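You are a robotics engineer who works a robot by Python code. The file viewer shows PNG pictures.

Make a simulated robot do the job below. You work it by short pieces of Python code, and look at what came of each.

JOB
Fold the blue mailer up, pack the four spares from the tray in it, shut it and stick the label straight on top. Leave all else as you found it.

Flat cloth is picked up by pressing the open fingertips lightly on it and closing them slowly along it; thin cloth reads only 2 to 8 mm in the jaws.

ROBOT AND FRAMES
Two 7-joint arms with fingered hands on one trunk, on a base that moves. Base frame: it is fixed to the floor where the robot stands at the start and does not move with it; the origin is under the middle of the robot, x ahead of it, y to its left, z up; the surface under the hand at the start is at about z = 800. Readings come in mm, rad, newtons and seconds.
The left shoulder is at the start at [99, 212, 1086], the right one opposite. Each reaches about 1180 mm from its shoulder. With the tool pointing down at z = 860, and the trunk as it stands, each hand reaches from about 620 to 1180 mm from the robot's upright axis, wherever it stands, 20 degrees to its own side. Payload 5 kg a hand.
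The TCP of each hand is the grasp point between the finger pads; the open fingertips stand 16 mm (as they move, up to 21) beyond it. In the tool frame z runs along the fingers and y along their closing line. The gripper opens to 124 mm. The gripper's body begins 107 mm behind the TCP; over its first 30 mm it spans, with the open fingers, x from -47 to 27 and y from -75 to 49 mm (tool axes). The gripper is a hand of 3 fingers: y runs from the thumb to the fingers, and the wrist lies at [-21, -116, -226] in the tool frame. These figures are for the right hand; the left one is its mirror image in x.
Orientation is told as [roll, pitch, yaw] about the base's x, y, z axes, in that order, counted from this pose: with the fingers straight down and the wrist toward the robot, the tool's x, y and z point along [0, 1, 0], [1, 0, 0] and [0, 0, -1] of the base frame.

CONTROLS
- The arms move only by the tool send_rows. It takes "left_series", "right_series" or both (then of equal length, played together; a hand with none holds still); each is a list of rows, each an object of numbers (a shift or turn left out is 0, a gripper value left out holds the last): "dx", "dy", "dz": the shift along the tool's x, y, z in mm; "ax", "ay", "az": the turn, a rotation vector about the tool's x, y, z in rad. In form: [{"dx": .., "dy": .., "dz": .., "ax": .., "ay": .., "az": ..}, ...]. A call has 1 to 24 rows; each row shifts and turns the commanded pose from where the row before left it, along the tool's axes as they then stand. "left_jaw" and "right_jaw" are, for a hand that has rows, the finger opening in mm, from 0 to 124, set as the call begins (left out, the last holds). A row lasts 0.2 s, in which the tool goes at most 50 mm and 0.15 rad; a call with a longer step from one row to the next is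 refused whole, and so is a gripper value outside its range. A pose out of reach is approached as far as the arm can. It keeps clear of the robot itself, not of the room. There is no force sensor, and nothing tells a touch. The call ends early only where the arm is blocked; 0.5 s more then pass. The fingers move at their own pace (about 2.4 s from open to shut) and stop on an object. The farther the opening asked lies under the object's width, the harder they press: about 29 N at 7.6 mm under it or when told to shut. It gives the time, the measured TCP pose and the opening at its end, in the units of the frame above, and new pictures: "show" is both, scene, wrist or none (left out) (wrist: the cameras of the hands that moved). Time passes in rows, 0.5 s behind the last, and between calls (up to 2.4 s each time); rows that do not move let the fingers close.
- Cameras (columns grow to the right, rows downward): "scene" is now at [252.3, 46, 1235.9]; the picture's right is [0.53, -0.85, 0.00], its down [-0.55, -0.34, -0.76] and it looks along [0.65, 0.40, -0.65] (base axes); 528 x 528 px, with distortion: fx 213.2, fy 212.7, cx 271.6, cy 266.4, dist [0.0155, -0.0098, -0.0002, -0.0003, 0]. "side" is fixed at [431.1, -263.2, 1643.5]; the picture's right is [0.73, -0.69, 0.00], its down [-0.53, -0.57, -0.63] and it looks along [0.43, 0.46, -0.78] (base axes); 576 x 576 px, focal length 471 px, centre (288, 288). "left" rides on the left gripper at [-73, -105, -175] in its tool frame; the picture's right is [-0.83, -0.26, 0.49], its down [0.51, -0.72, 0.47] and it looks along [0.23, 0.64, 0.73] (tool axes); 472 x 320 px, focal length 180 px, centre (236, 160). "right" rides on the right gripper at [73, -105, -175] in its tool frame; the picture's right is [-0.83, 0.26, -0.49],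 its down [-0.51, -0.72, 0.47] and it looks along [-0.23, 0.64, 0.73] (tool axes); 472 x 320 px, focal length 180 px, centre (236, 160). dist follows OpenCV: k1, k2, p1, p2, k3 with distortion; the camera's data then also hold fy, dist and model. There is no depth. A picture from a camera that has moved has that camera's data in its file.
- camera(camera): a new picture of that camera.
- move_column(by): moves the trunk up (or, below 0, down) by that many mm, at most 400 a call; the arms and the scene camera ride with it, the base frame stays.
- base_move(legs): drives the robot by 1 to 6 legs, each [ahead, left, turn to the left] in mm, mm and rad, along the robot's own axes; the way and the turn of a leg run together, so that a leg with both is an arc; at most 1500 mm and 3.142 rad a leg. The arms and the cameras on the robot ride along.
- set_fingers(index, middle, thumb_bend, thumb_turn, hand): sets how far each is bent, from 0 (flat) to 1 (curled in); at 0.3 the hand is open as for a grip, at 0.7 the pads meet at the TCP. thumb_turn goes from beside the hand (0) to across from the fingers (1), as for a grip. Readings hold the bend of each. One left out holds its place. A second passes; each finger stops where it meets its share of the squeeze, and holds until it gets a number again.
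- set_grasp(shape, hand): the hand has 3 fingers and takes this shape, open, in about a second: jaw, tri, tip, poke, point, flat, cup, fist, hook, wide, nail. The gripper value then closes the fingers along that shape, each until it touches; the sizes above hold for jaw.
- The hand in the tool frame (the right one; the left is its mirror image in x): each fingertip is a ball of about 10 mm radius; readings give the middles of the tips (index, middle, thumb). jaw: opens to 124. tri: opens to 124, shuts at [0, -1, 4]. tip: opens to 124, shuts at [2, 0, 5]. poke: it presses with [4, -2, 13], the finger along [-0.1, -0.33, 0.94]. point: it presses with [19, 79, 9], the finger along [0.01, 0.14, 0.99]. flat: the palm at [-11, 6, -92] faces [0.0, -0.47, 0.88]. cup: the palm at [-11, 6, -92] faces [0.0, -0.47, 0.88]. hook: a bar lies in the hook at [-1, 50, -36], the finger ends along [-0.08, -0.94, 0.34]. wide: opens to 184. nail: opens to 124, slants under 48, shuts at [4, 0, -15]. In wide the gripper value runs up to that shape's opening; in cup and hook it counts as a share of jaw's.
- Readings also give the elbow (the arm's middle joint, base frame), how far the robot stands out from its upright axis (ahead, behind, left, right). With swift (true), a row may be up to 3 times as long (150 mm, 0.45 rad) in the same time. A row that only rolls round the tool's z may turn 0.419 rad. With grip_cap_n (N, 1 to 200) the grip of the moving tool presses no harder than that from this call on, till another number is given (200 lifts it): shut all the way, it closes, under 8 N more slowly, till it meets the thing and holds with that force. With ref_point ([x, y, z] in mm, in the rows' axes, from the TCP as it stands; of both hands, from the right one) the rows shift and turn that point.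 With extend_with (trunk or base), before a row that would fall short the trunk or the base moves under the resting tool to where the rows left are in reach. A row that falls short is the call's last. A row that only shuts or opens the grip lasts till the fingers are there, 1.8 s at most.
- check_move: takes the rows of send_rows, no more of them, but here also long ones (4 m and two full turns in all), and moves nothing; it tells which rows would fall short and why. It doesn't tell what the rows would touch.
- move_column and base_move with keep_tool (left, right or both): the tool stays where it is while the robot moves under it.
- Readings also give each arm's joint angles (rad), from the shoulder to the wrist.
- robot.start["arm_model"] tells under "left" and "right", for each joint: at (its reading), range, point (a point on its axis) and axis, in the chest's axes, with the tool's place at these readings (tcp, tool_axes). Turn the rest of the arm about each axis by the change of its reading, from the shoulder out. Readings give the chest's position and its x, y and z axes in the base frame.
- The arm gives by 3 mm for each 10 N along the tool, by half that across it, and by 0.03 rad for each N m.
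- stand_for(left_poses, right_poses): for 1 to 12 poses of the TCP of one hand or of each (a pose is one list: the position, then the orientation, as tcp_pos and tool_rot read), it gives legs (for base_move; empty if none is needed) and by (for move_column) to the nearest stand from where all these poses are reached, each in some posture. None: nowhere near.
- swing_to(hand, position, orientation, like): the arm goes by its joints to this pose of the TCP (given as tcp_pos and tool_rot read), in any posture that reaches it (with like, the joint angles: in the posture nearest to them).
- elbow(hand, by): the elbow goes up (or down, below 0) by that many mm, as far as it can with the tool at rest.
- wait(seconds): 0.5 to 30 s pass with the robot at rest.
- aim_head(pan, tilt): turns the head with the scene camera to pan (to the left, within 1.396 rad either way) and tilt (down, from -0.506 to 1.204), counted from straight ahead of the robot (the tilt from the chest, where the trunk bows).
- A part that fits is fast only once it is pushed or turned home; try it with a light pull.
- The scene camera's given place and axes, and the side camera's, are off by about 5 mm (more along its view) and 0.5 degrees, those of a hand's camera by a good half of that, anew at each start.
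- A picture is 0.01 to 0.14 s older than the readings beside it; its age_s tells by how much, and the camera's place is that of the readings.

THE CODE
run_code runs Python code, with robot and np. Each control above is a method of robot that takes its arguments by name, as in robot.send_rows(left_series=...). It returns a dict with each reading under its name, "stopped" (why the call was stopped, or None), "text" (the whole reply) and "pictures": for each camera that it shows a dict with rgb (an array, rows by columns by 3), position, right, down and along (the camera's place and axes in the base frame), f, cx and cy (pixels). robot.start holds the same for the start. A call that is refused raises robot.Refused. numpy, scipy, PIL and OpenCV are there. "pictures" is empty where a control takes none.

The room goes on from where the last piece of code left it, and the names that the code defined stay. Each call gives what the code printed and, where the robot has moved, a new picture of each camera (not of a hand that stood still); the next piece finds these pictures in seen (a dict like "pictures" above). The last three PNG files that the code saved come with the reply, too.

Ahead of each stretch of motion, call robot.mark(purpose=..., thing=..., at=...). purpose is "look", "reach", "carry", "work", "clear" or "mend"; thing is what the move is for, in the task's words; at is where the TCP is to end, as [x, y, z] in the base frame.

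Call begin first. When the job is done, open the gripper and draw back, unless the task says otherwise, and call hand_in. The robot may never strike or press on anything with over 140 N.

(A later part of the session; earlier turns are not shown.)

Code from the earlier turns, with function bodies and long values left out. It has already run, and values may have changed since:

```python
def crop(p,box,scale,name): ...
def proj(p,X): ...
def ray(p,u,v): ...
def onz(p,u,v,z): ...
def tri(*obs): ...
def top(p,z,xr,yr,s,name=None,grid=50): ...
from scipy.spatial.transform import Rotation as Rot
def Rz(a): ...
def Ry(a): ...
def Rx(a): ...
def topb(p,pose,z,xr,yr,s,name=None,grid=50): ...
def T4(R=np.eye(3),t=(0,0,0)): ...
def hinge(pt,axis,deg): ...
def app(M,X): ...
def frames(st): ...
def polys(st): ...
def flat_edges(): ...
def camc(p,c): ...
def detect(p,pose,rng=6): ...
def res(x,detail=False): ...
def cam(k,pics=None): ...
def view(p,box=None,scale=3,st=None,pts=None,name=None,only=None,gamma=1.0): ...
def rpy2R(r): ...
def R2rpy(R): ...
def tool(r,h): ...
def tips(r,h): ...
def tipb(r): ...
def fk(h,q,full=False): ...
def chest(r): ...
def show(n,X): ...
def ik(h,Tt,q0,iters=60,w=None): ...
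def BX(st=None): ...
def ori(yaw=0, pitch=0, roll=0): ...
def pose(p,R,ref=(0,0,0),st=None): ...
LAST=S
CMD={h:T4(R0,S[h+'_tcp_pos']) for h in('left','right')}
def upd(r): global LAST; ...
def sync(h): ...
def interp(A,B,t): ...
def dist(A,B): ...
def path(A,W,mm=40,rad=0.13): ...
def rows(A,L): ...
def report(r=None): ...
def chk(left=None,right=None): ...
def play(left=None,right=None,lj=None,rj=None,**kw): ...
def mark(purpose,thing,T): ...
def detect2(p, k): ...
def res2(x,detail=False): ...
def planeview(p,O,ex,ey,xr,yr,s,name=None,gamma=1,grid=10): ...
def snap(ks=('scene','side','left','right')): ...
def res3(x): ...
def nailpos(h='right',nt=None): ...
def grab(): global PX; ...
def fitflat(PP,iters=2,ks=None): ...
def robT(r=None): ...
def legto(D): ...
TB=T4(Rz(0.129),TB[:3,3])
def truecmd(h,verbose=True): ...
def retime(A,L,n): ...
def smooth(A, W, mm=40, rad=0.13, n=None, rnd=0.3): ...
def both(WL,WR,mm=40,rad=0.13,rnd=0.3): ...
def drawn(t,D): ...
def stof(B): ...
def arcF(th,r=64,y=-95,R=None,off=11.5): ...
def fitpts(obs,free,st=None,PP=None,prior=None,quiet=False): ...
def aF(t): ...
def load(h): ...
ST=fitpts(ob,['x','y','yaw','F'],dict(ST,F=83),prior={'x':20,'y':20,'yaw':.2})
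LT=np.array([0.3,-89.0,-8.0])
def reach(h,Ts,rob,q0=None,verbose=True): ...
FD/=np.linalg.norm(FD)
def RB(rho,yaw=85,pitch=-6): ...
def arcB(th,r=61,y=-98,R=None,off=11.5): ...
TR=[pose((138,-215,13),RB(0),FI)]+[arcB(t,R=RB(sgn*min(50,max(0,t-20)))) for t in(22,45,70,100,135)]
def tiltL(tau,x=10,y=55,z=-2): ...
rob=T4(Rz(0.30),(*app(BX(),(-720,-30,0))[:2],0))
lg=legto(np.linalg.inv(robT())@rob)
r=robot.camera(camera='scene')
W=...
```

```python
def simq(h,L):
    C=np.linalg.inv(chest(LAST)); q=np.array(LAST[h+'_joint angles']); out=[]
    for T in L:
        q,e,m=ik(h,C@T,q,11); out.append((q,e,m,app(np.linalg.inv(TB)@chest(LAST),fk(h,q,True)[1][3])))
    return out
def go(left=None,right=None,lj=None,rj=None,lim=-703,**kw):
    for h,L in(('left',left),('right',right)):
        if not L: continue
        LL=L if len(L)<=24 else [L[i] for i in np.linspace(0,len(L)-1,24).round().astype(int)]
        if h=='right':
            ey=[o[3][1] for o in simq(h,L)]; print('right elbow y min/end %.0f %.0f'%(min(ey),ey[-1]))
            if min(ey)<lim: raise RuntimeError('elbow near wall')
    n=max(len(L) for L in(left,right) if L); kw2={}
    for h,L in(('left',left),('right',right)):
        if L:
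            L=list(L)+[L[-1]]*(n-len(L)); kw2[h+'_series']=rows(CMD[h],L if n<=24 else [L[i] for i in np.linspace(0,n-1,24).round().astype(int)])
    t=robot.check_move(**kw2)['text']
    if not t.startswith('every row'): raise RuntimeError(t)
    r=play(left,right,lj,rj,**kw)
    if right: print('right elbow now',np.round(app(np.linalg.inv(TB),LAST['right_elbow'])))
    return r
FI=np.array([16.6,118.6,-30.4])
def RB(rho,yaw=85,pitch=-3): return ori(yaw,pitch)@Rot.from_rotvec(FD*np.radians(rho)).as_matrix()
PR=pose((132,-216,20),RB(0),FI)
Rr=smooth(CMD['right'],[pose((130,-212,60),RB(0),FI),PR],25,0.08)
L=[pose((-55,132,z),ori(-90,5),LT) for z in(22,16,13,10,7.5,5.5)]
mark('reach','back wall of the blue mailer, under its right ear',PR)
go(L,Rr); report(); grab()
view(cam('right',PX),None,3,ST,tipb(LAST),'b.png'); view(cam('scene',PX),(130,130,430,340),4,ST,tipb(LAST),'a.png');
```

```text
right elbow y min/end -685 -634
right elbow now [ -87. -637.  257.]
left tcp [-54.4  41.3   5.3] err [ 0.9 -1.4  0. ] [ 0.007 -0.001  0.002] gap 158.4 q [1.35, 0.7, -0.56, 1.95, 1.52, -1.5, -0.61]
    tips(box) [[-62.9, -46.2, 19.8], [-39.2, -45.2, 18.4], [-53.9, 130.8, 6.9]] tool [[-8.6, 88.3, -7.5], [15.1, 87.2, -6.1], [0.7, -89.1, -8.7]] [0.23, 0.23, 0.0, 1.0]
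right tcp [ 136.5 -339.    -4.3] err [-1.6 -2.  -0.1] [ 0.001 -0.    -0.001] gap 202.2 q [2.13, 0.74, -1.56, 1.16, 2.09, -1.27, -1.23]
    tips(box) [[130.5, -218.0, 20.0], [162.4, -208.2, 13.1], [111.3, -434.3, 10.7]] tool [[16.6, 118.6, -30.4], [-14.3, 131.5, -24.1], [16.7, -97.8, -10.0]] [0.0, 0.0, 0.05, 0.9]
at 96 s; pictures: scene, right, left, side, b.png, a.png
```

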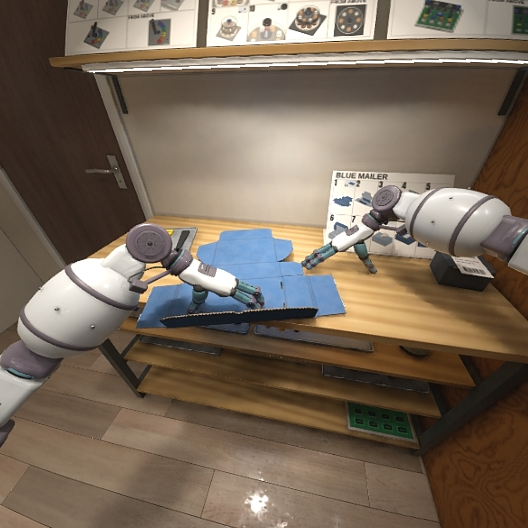

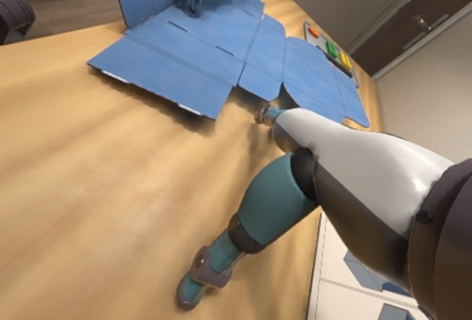

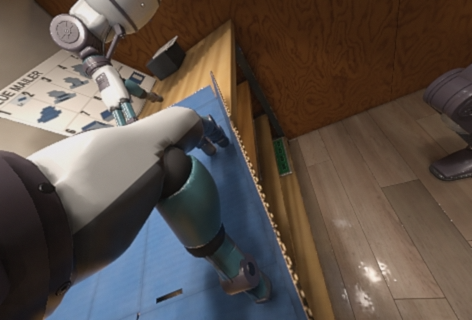

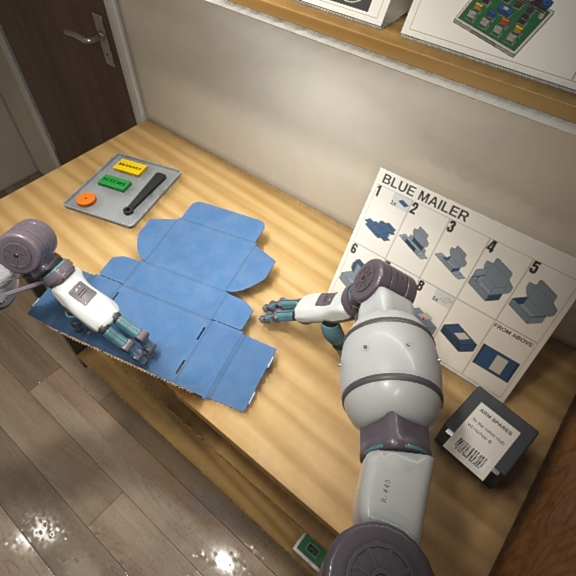

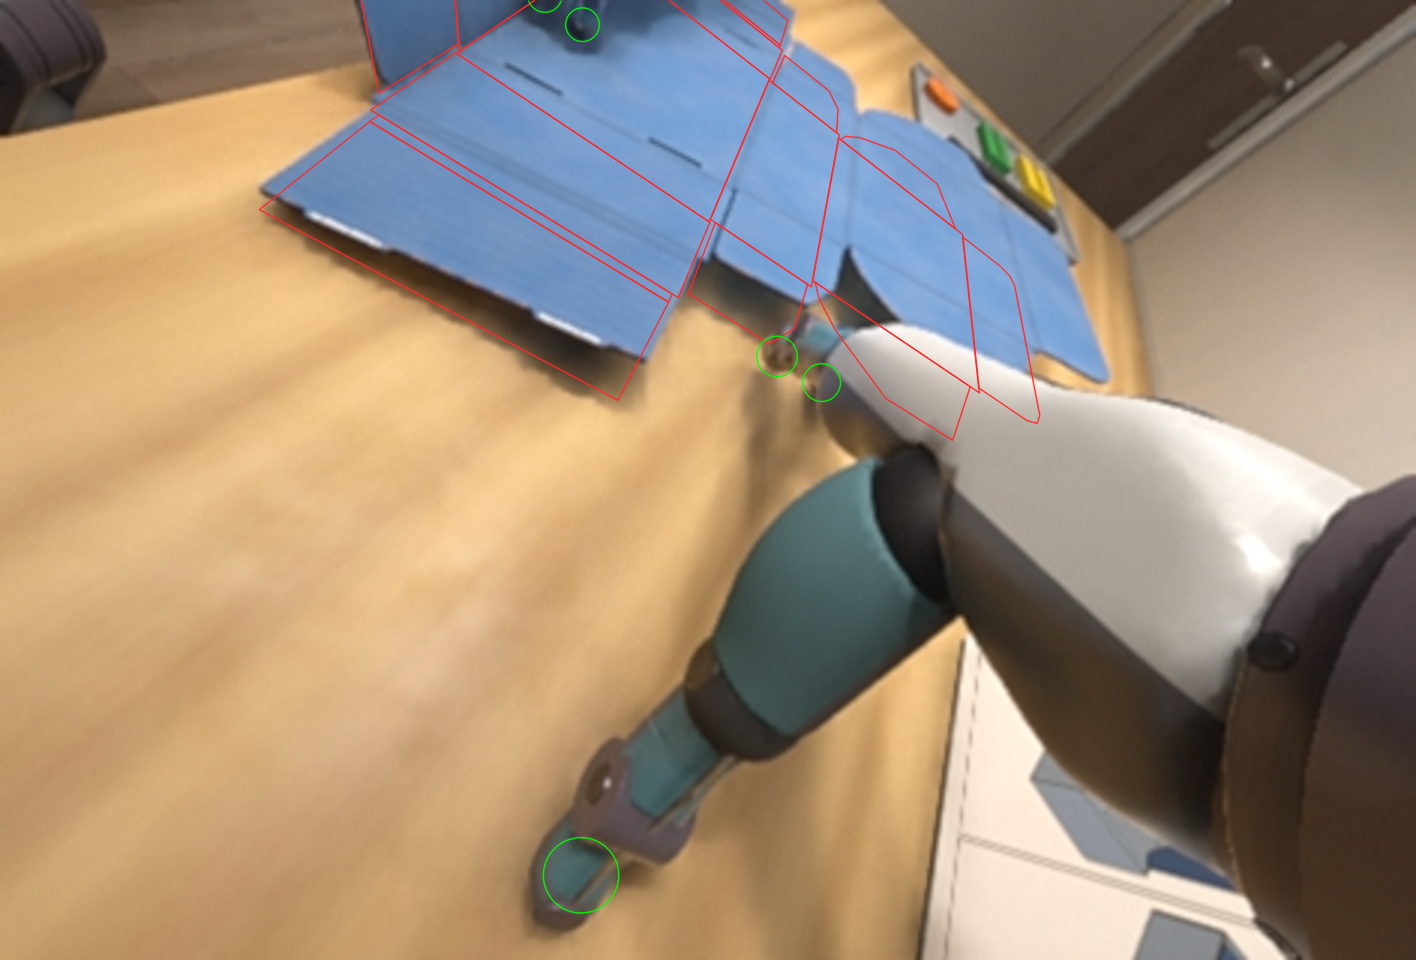

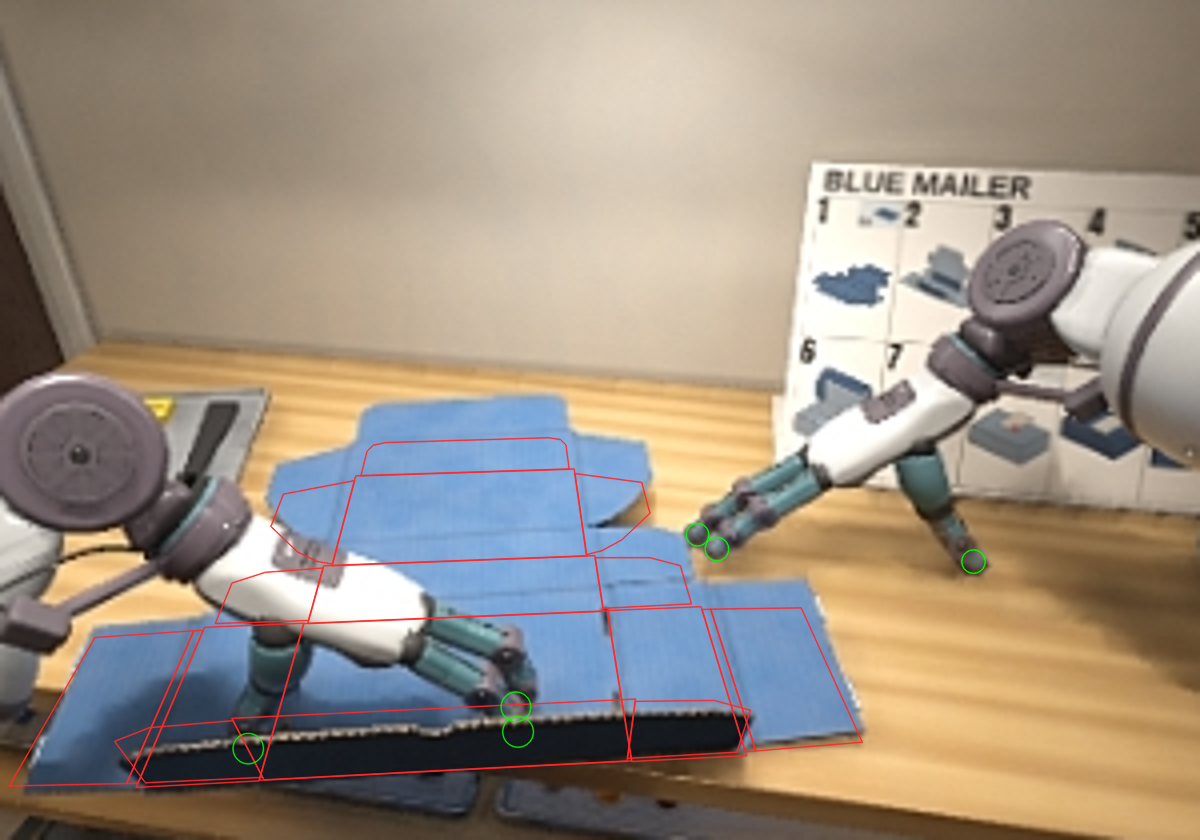

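```python
ob=[('right',(645/3,358/3),'iR',(70.5,-276)),('right',(262/3,188/3),'iR',(-70.5,-276)),('right',(716/3,256/3),'eBR',(81,-188.6)),('right',(810/3,303/3),'eBR',(133,-188.6)),('right',(849/3,246/3),'B',(152,-113)),
('right',(675/3,152/3),'base',(40.5,-114)),('right',(533/3,79/3),'base',(-40.5,-114)),('side',(277,350),'iR',(70.5,-276)),('side',(244,409.5),'iR',(-70.5,-276)),('side',(275,261),'dR',(272,-174.4)),('side',(150.5,217),'dL',(272,174.4)),('scene',(130+805/4,130+578/4),'iR',(70.5,-276)),('scene',(130+95/4,130+625/4),'iL',(70.5,276)),('scene',(130+645/4,130+441/4),'dR',(272,-174.4))]
S1=fitpts(ob,['x','y','z','yaw','pitch','roll','B'],dict(ST,pitch=-0.15,z=810),prior={'z':10,'pitch':.2,'roll':.2})
print(np.round(app(np.linalg.inv(BX()),polys(S1)['eBR']),1))
view(cam('right',PX),None,3,S1,tipb(LAST),'b.png');
```

```text
{'x': 599.561, 'y': 346.991, 'z': 812.859, 'yaw': 0.368, 'pitch': -0.131, 'roll': -0.034, 'B': -1.574} res [0.6, 0.7, -0.4, 0.0, -0.2, -0.4, -0.8, 0.1, -0.8, -0.2, 0.1, 0.2, 0.6, -0.0, -0.5, -2.0, -0.3, 1.4, 0.5, -1.4, 0.4, 0.4, 0.3, -0.1, -1.0, -0.2, -0.4, -0.3]
[[  81.7 -116.6   27.1]
 [  82.6 -188.5   29.6]
 [ 134.  -188.4   34.9]
 [ 147.2 -164.1   35.5]
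 [ 150.3 -116.4   34.2]]
at 96 s; pictures: b.png
```

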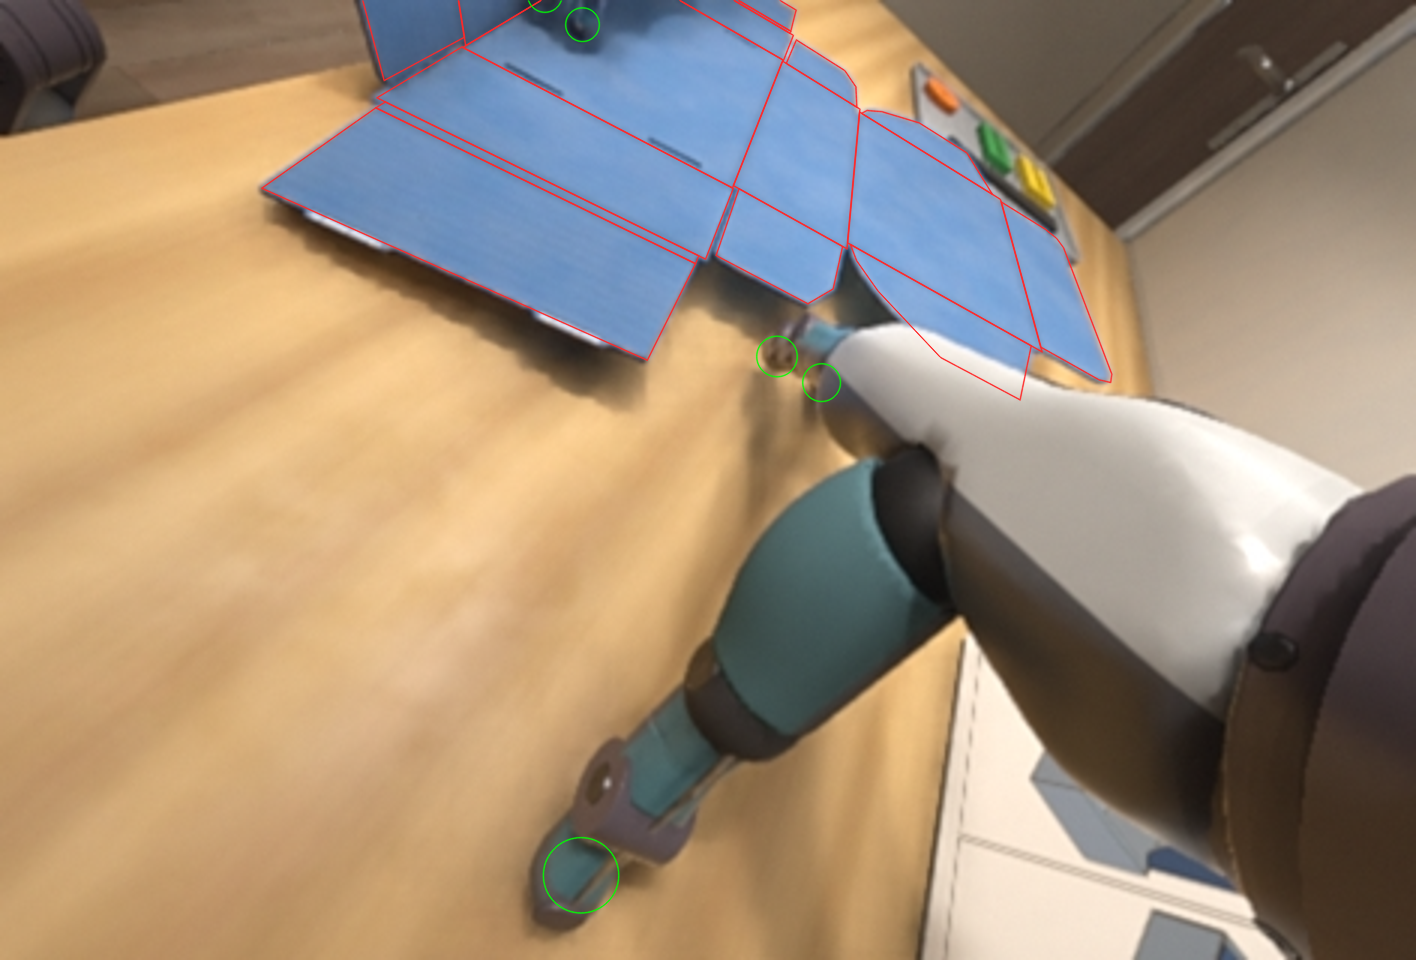

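```python
mark('work','back wall, fingers slid under its ear',pose((125,-158,20),RB(0,pitch=-5),FI))
Rr=smooth(CMD['right'],[pose((126,-195,19),RB(0,pitch=-5),FI),pose((125,-158,20),RB(0,pitch=-5),FI)],14,0.05)
go([pose((-55,132,4),ori(-90,5),LT)],Rr)
def tiltL(tau,x=10,y=55,z=0): return pose((x,y,12+z),Ry(-np.radians(tau))@ori(-90),(0,0,-7.5))
HL=tiltL(15,22,50,-11)
mark('work','floor of the blue mailer, held down',HL)
L=smooth(CMD['left'],[pose((-52,132,30),ori(-90,5),LT),tiltL(8,-5,46,36),tiltL(15,22,50,28),tiltL(15,22,50,6)],14,0.06)+[tiltL(15,22,50,z) for z in(0,-4,-8,-11)]
go(L); report(); grab()
view(cam('right',PX),None,3,ST,tipb(LAST),'b.png'); view(cam('scene',PX),(130,130,430,340),4,ST,tipb(LAST),'a.png');
```

```text
right elbow y min/end -631 -617
right elbow now [ -77. -619.  263.]
left tcp [22.7 51.1  4.3] err [-1.3  1.1 10.5] [-0.016 -0.009 -0.002] gap 158.6 q [1.39, 0.68, -0.6, 1.9, 1.32, -1.41, -0.78]
    tips(box) [[13.3, -37.5, 11.3], [36.2, -37.1, 16.2], [23.1, 141.3, 11.4]] tool [[-7.3, 88.7, -7.8], [16.0, 88.3, -6.4], [2.5, -90.1, -8.2]] [0.22, 0.23, 0.0, 1.0]
right tcp [ 128.6 -279.3    1.2] err [-2.4  0.5  1.1] [ 0.009 -0.003 -0.   ] gap 204.4 q [2.14, 0.7, -1.58, 1.25, 2.04, -1.22, -1.1]
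    tips(box) [[124.1, -155.4, 23.5], [154.4, -148.1, 15.0], [118.2, -374.4, 18.2]] tool [[15.3, 120.9, -31.8], [-14.3, 131.5, -24.1], [2.0, -96.7, -9.5]] [0.0, 0.0, 0.08, 0.99]
at 101 s; pictures: scene, right, left, side, b.png, a.png
```

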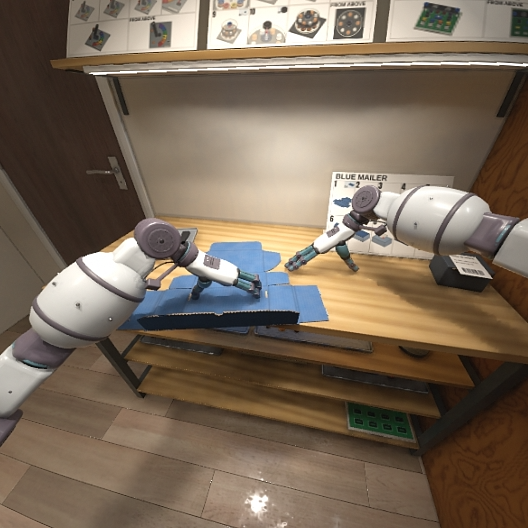

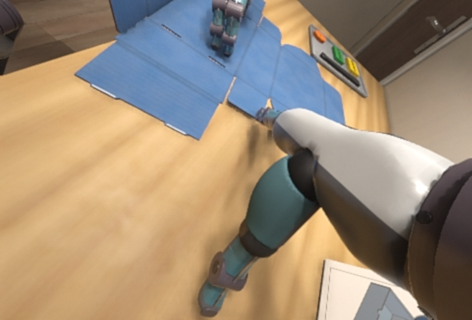

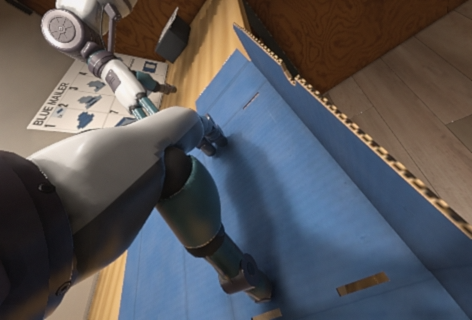

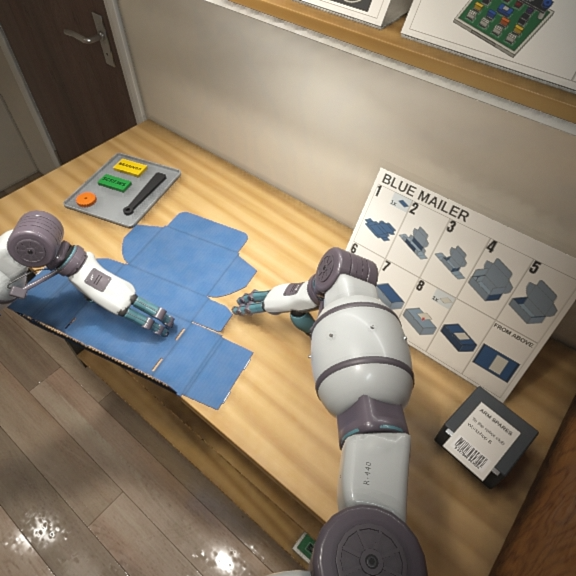

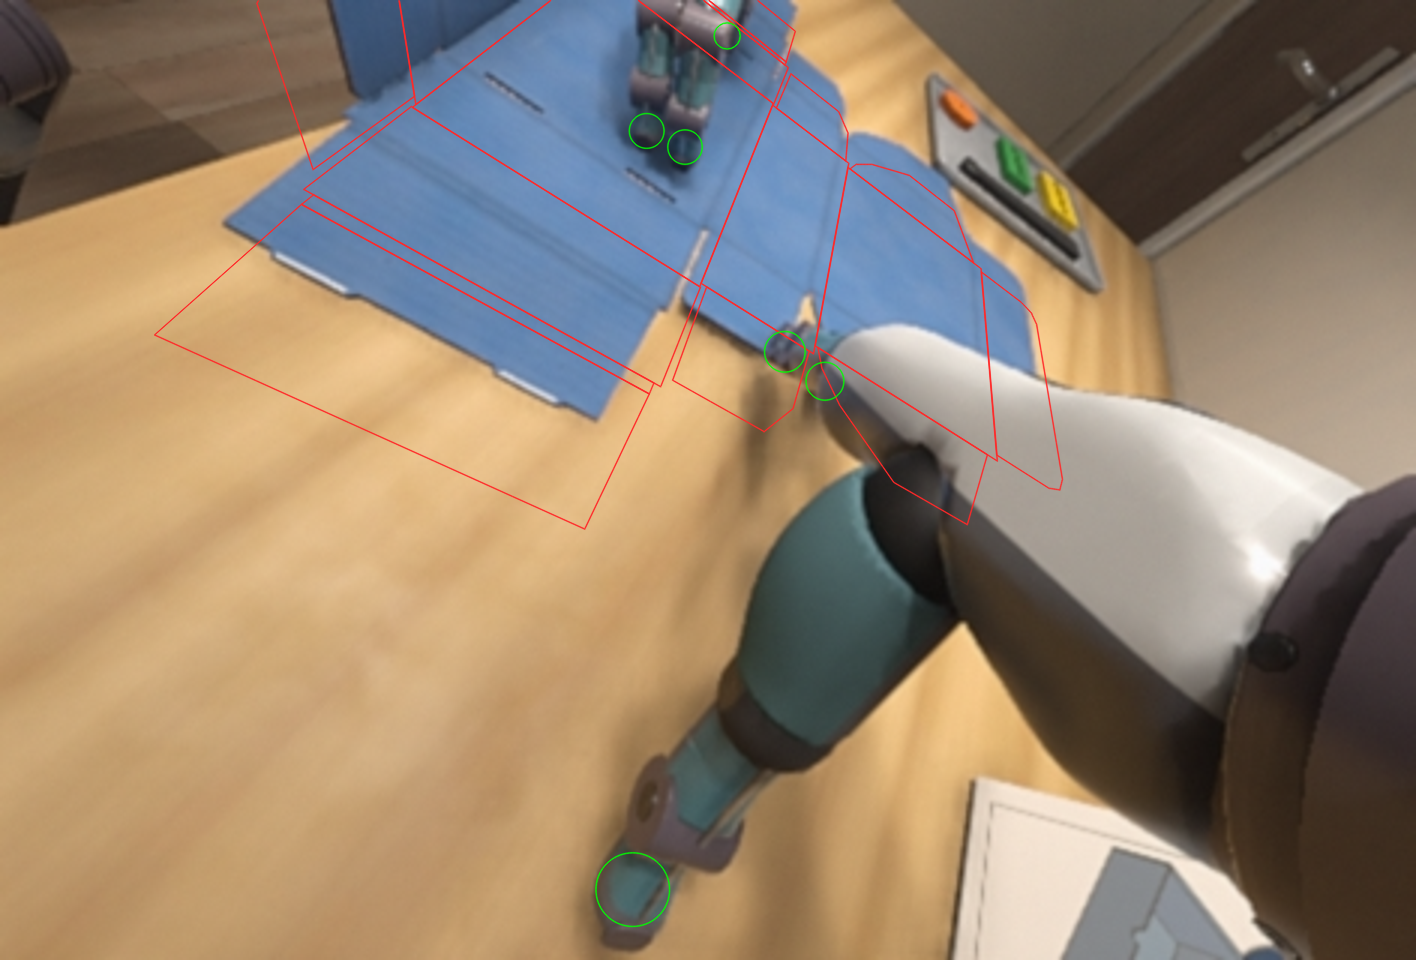

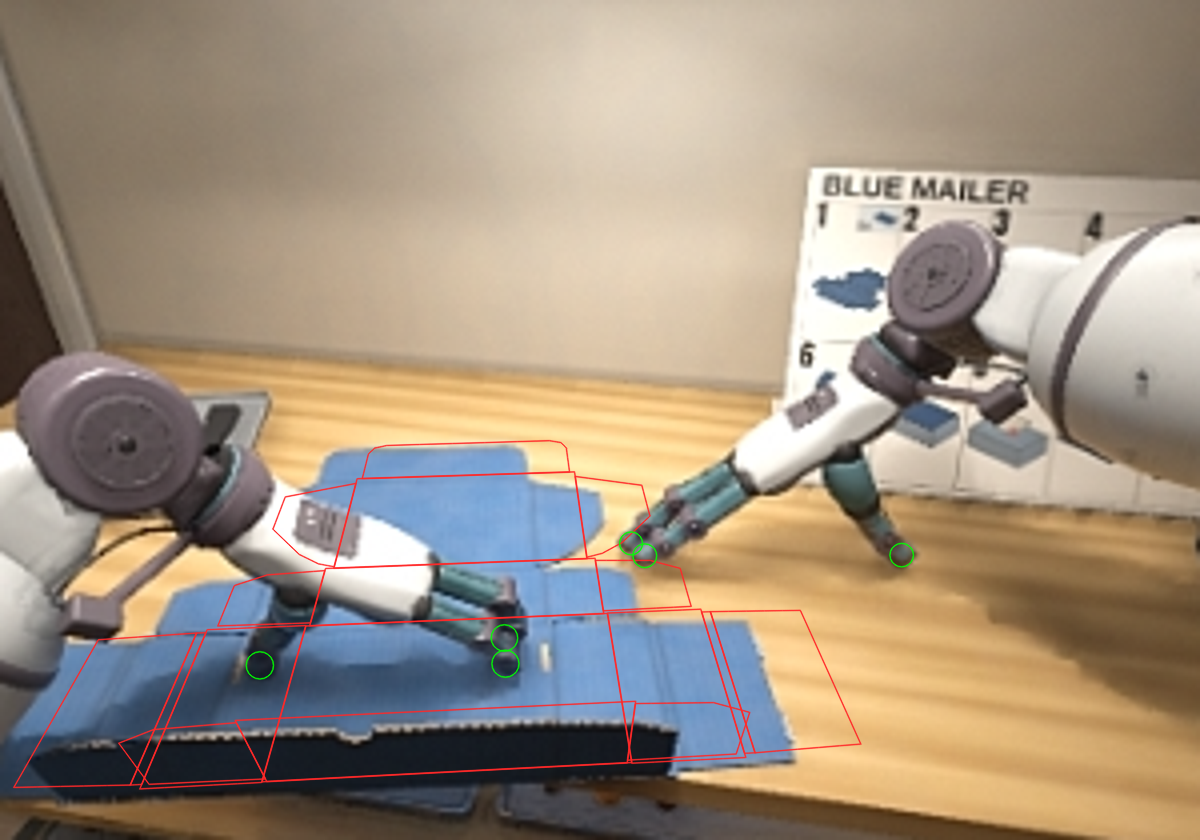

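```python
ob=[('right',(597/3,418/3),'iR',(70.5,-276)),('right',(225/3,224/3),'iR',(-70.5,-276)),('right',(651/3,186/3),'base',(40.5,-114)),('right',(513/3,93/3),'base',(-40.5,-114)),('side',(252,349),'iR',(70.5,-276)),('side',(217,408),'iR',(-70.5,-276)),('side',(257,270),'dR',(272,-174.4)),('side',(137,225),'dL',(272,174.4)),('scene',(130+748/4,130+622/4),'iR',(70.5,-276)),('scene',(130+795/4,130+762/4),'iR',(-70.5,-276)),('left',(362,284),'base',(-40.5,114)),('left',(251,99),'base',(-40.5,-114)),('left',(296,78),'F',(-151.6,0))]
ST=fitpts(ob,['x','y','yaw','F'],prior={'x':50,'y':50,'yaw':.2})
def edgeX(Y):
    M=np.linalg.inv(TB)@BX(); return -(M[0,3]+M[0,1]*Y)/M[0,0]
print('in bench frame',(np.linalg.inv(TB)@BX())[:2,3],ST['yaw']-0.129,'edge X at Y -276,-119,0,119,276:',[round(edgeX(y)) for y in(-276,-119,0,119,276)]); report()
view(cam('right',PX),None,3,ST,tipb(LAST),'b.png'); view(cam('side',PX),(0,170,320,450),4,ST,None,'a.png');
```

```text
{'x': 569.094, 'y': 387.05, 'yaw': 0.362, 'F': 72.707} res [0.2, 0.2, -0.2, 0.3, -0.7, -0.7, -0.1, 0.0, 1.0, 3.2, 0.7, 1.6, -1.2, 0.1, -1.0, 0.0, -0.6, 0.1, 0.1, -0.0, -0.4, 3.5, -0.2, 4.1, -0.9, -11.8]
in bench frame [28.46626218 23.5835343 ] 0.23252152690558459 edge X at Y -276,-119,0,119,276: [-95, -57, -29, -1, 36]
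left tcp [34.3  3.1  4.3] err [-1.3  1.1 10.5] [-0.016 -0.009 -0.002] gap 158.6 q [1.39, 0.68, -0.6, 1.9, 1.32, -1.41, -0.78]
    tips(box) [[25.3, -85.5, 11.3], [48.1, -85.0, 16.2], [34.4, 93.3, 11.4]] tool [[-7.3, 88.7, -7.8], [16.0, 88.3, -6.4], [2.5, -90.1, -8.2]] [0.22, 0.23, 0.0, 1.0]
right tcp [ 141.4 -326.9    1.2] err [-2.4  0.5  1.1] [ 0.009 -0.003 -0.   ] gap 204.4 q [2.14, 0.7, -1.58, 1.25, 2.04, -1.22, -1.1]
    tips(box) [[136.5, -203.0, 23.5], [166.8, -195.6, 15.0], [131.4, -422.1, 18.2]] tool [[15.3, 120.9, -31.8], [-14.3, 131.5, -24.1], [2.0, -96.7, -9.5]] [0.0, 0.0, 0.08, 0.99]
at 101 s; pictures: b.png, a.png
```

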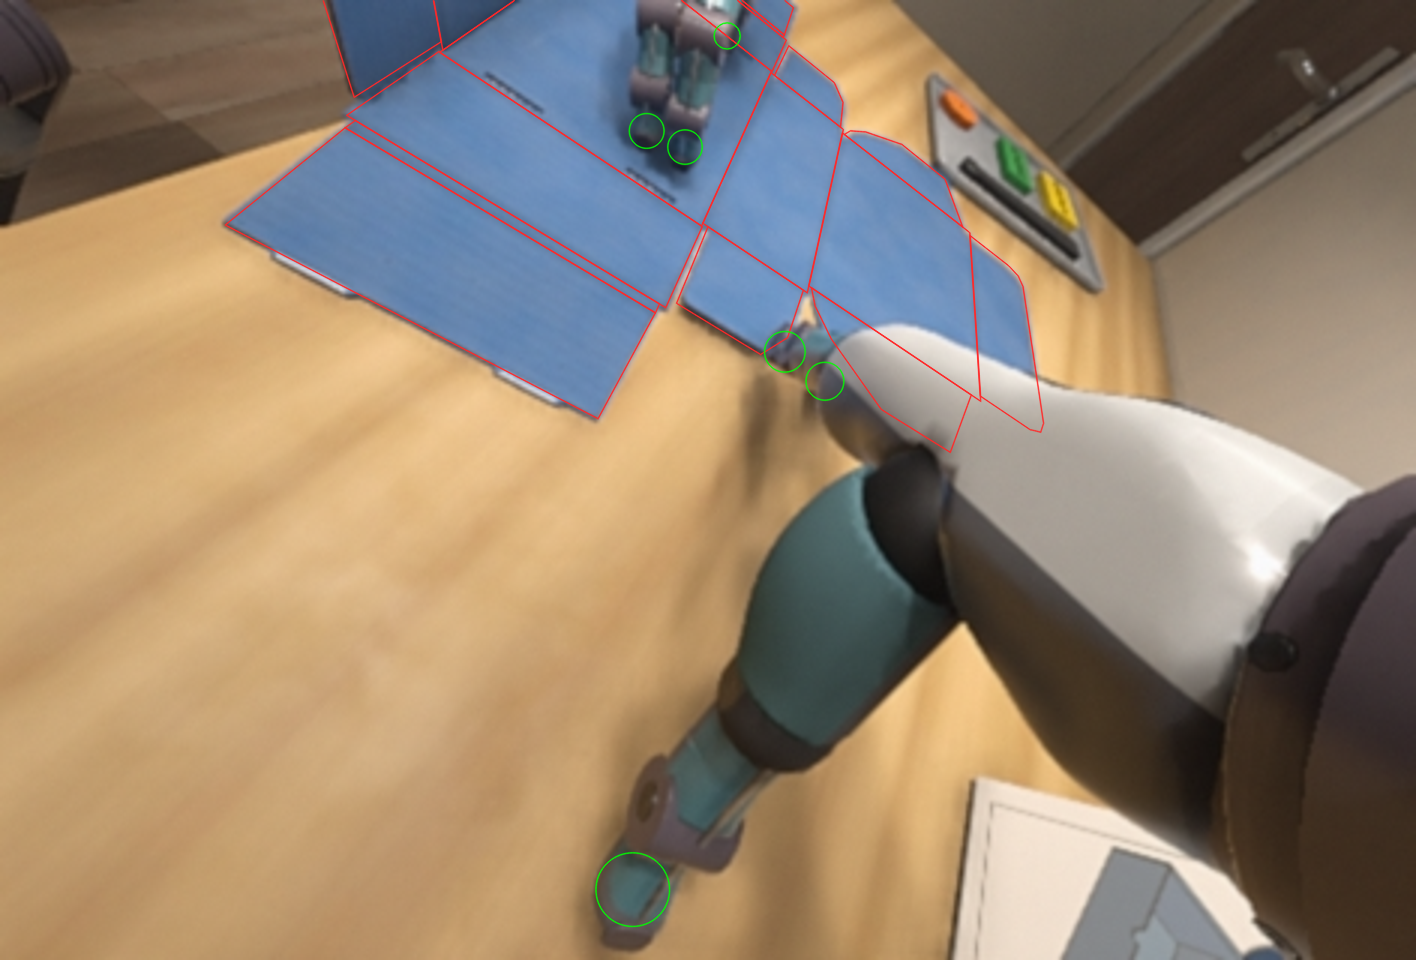

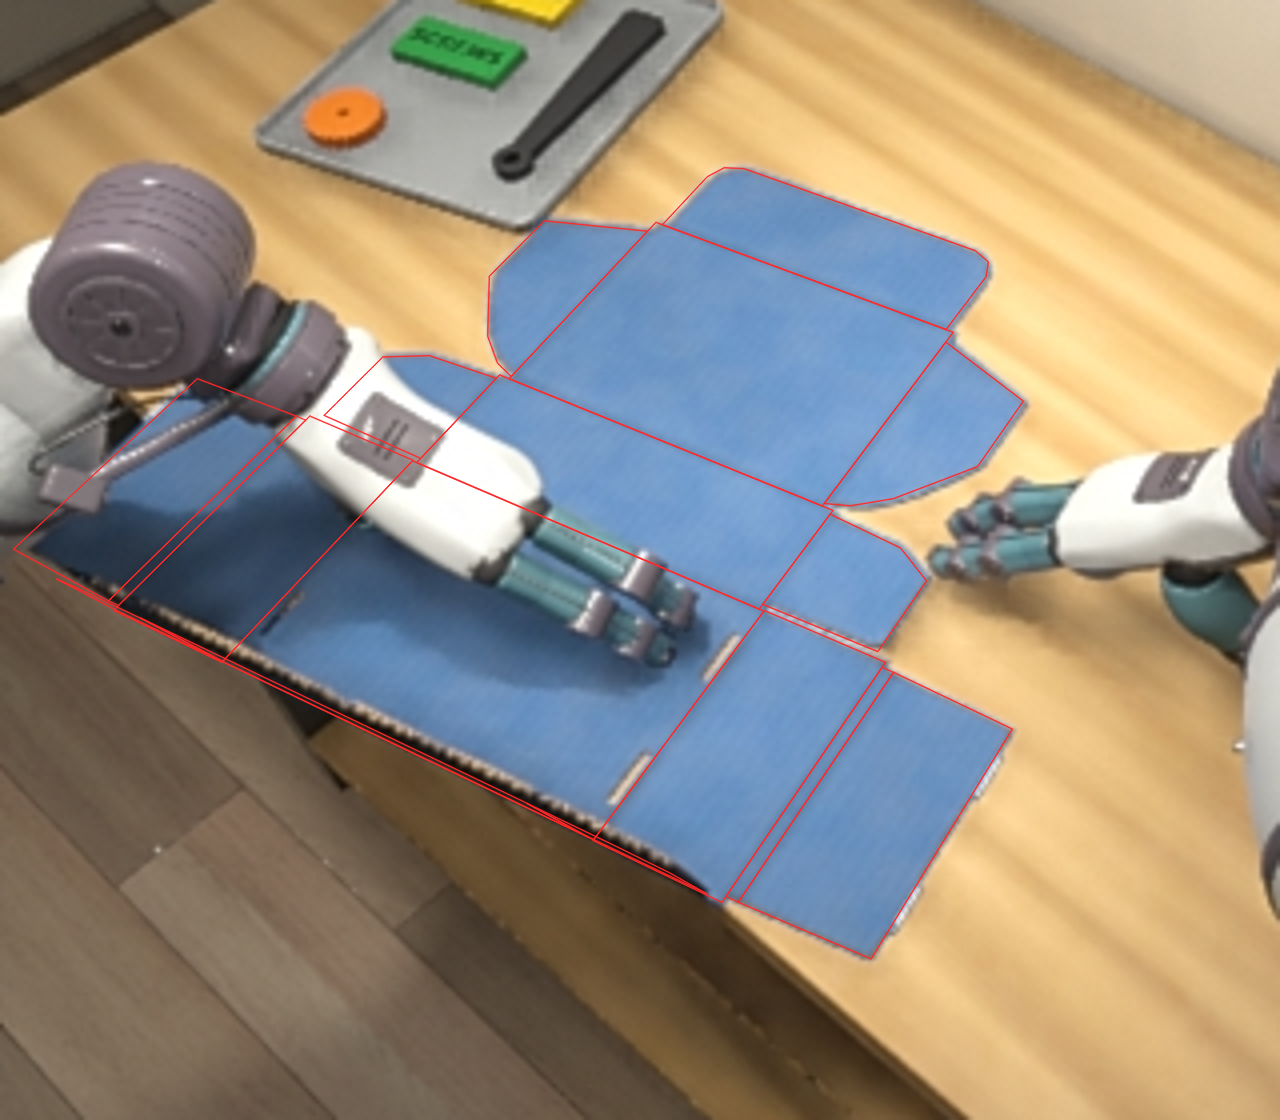

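```python
LF=np.array([0,88.5,-7.5])   # point between the left fingertips, in line with the thumb
def holdL(fx,fy,yaw,tau,z,pitch=0): return pose((fx,fy,12+z),Rz(np.radians(yaw+90))@Ry(-np.radians(tau))@ori(-90,pitch),LF)
def rock(T,deg):  # about the bench's front edge
    return TB@hinge((0,0,0),(0,-1,0),deg)@np.linalg.inv(TB)@T
H1=holdL(12,-52,-70,10,-7)
mark('mend','blue mailer, rocked on the bench edge after it slid off the fingers',rock(H1,13))
Tl=CMD['left'].copy(); Tl[2,3]+=22
L=smooth(CMD['left'],[Tl,holdL(12,-52,-70,10,14),holdL(12,-52,-70,10,2)],12,0.08)+[holdL(12,-52,-70,10,-3),H1]+[rock(H1,a) for a in(3,6.5,10,13)]
go(L,smooth(CMD['right'],[pose((128,-212,21),RB(0,pitch=-5),FI)],4)); report(); grab()
def rockst(st,deg):
    M=rock(frames(st)['base'],deg); y,p,r_=Rot.from_matrix(M[:3,:3]).as_euler('ZYX'); return dict(st,x=M[0,3],y=M[1,3],z=M[2,3],yaw=y,pitch=p,roll=r_)
view(cam('right',PX),None,3,rockst(ST,13),tipb(LAST),'b.png'); view(cam('side',PX),(0,170,320,450),4,rockst(ST,13),None,'a.png');
```

```text
right elbow y min/end -627 -627
right elbow now [ -80. -629.  266.]
left tcp [-17.2  31.    5.9] err [-0.6 -0.5  7.2] [-0.004 -0.007  0.001] gap 156.6 q [1.17, 0.83, -0.48, 2.21, 1.03, -1.22, -0.38]
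    tips(box) [[1.6, -54.3, 21.4], [23.1, -46.0, 29.0], [-49.4, 113.8, 1.8]] tool [[-8.3, 88.0, -7.6], [16.0, 88.3, -6.4], [-0.1, -88.5, -8.0]] [0.23, 0.23, 0.0, 1.0]
right tcp [ 132.9 -333.2    1.5] err [-1.1  0.6  0.4] [ 0.009 -0.001  0.003] gap 204.5 q [2.16, 0.72, -1.61, 1.28, 2.06, -1.21, -1.1]
    tips(box) [[127.1, -209.7, 25.2], [158.4, -201.9, 15.3], [122.9, -428.4, 18.5]] tool [[16.2, 120.4, -33.2], [-14.3, 131.5, -24.1], [2.0, -96.7, -9.5]] [0.0, 0.0, 0.08, 0.99]
at 105 s; pictures: scene, right, left, side, b.png, a.png
```

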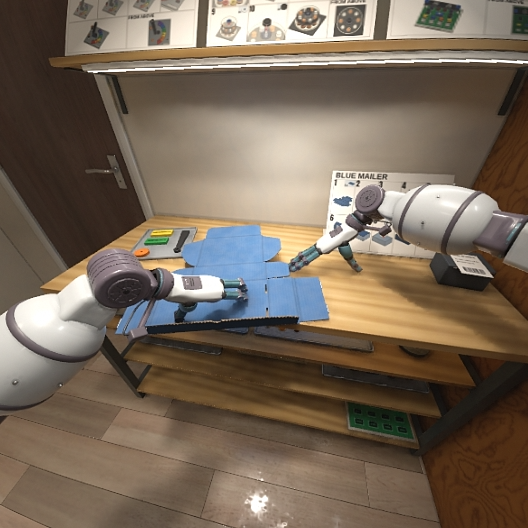

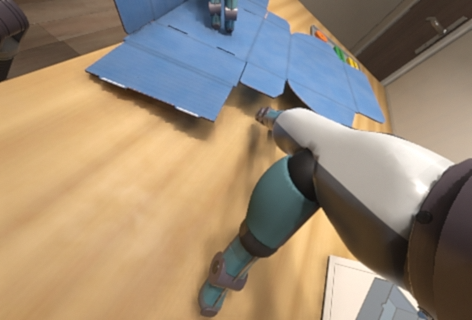

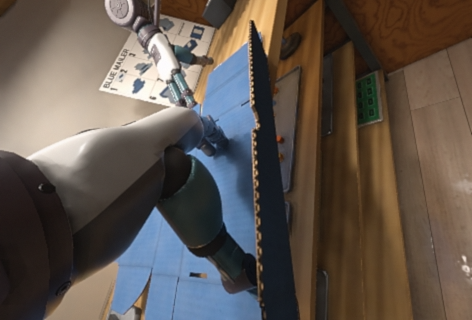

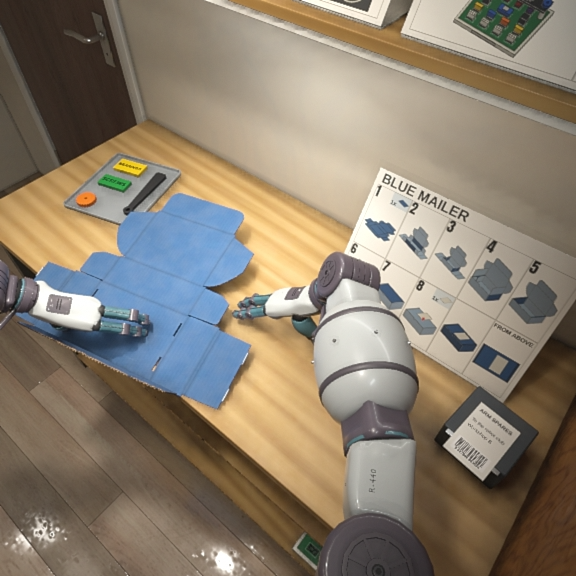

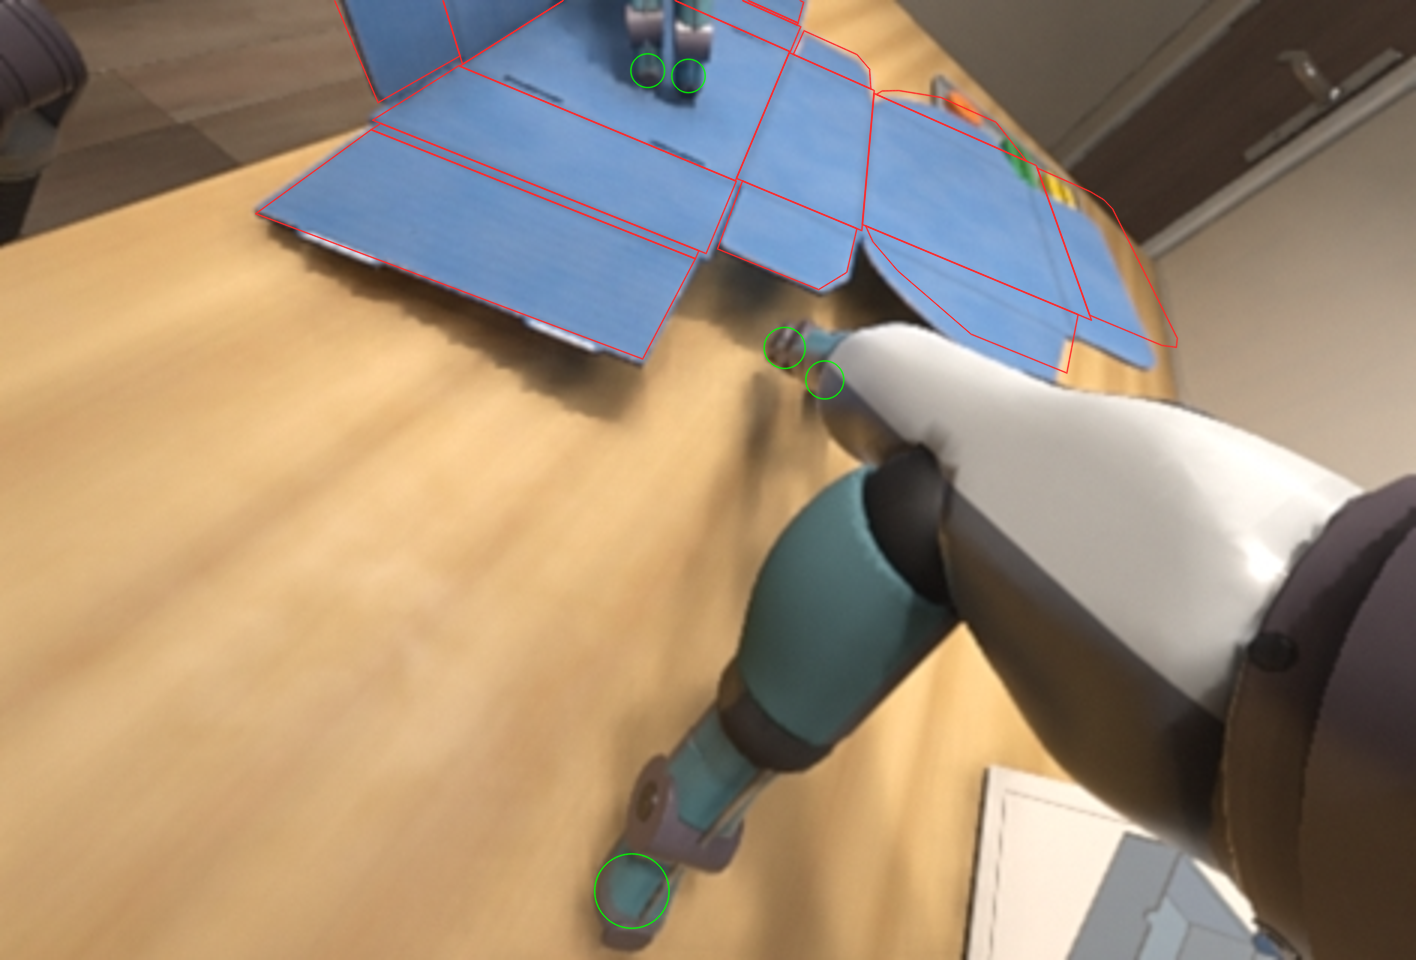

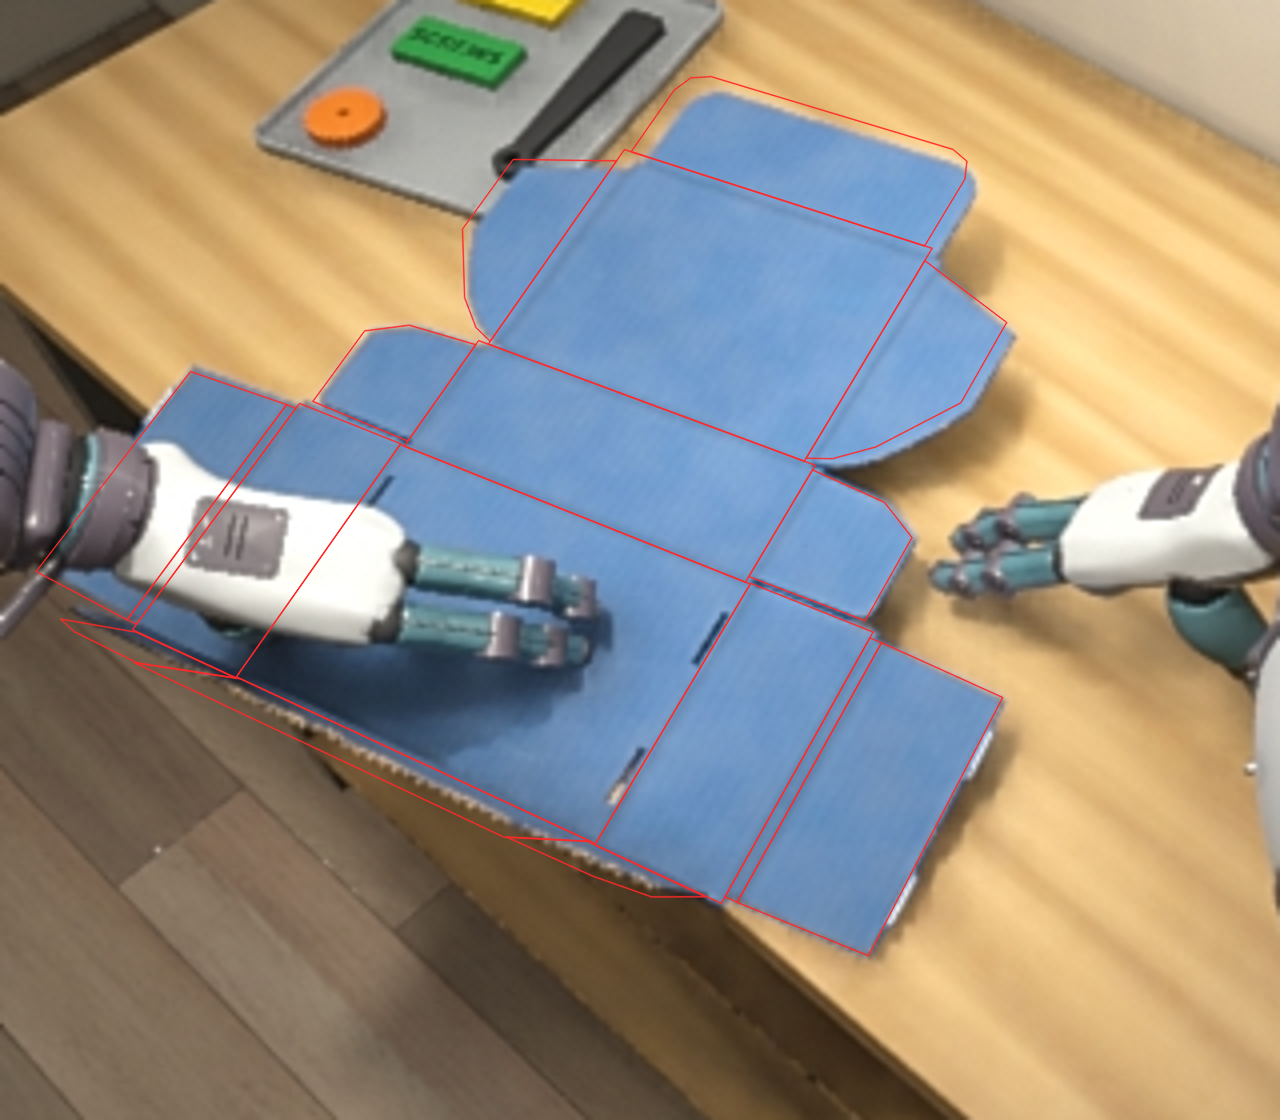

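```python
ST['F']=78
TI=pose((131,-98,23),RB(0,pitch=-4),FI)
mark('work','back wall, fingers slid under it',TI)
go(None,smooth(CMD['right'],[pose((124,-170,22),RB(0,pitch=-4),FI),pose((126,-130,22),RB(0,pitch=-4),FI),TI],14,0.05)); print(load('right'),load('left'))
go([rock(H1,a) for a in(10,7,4,1.5)]+[holdL(12,-52,-70,10,-8)]); report(); grab()
S1=dict(ST,B=32,eBR=40)
view(cam('right',PX),None,3,S1,tipb(LAST),'b.png'); view(cam('side',PX),(0,170,320,450),4,S1,None,'a.png');
```

```text
right elbow y min/end -625 -573
right elbow now [ -55. -572.  262.]
[ 1.3 -0.9 -3.5] [-0.5 -0.3  7.3]
left tcp [-16.4  30.9   6.4] err [ 0.6 -0.7  9.8] [-0.054 -0.035  0.005] gap 158.1 q [1.26, 0.79, -0.51, 2.1, 1.18, -1.36, -0.35]
    tips(box) [[3.3, -54.1, 16.5], [26.8, -46.1, 21.2], [-49.3, 116.1, 9.4]] tool [[-9.8, 87.0, -6.6], [15.4, 87.9, -6.5], [0.3, -91.0, -8.8]] [0.24, 0.23, 0.0, 1.0]
right tcp [ 137.8 -222.7   -2.3] err [ 0.7 -3.2 -3.2] [-0.007  0.003 -0.003] gap 201.7 q [2.16, 0.6, -1.62, 1.31, 2.01, -1.13, -0.95]
    tips(box) [[140.6, -101.5, 19.1], [159.2, -89.0, 14.4], [127.2, -317.8, 14.6]] tool [[8.2, 118.9, -30.6], [-9.2, 133.4, -27.1], [2.0, -96.7, -9.5]] [0.0, 0.0, 0.08, 0.99]
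at 110 s; pictures: scene, right, left, side, b.png, a.png
```

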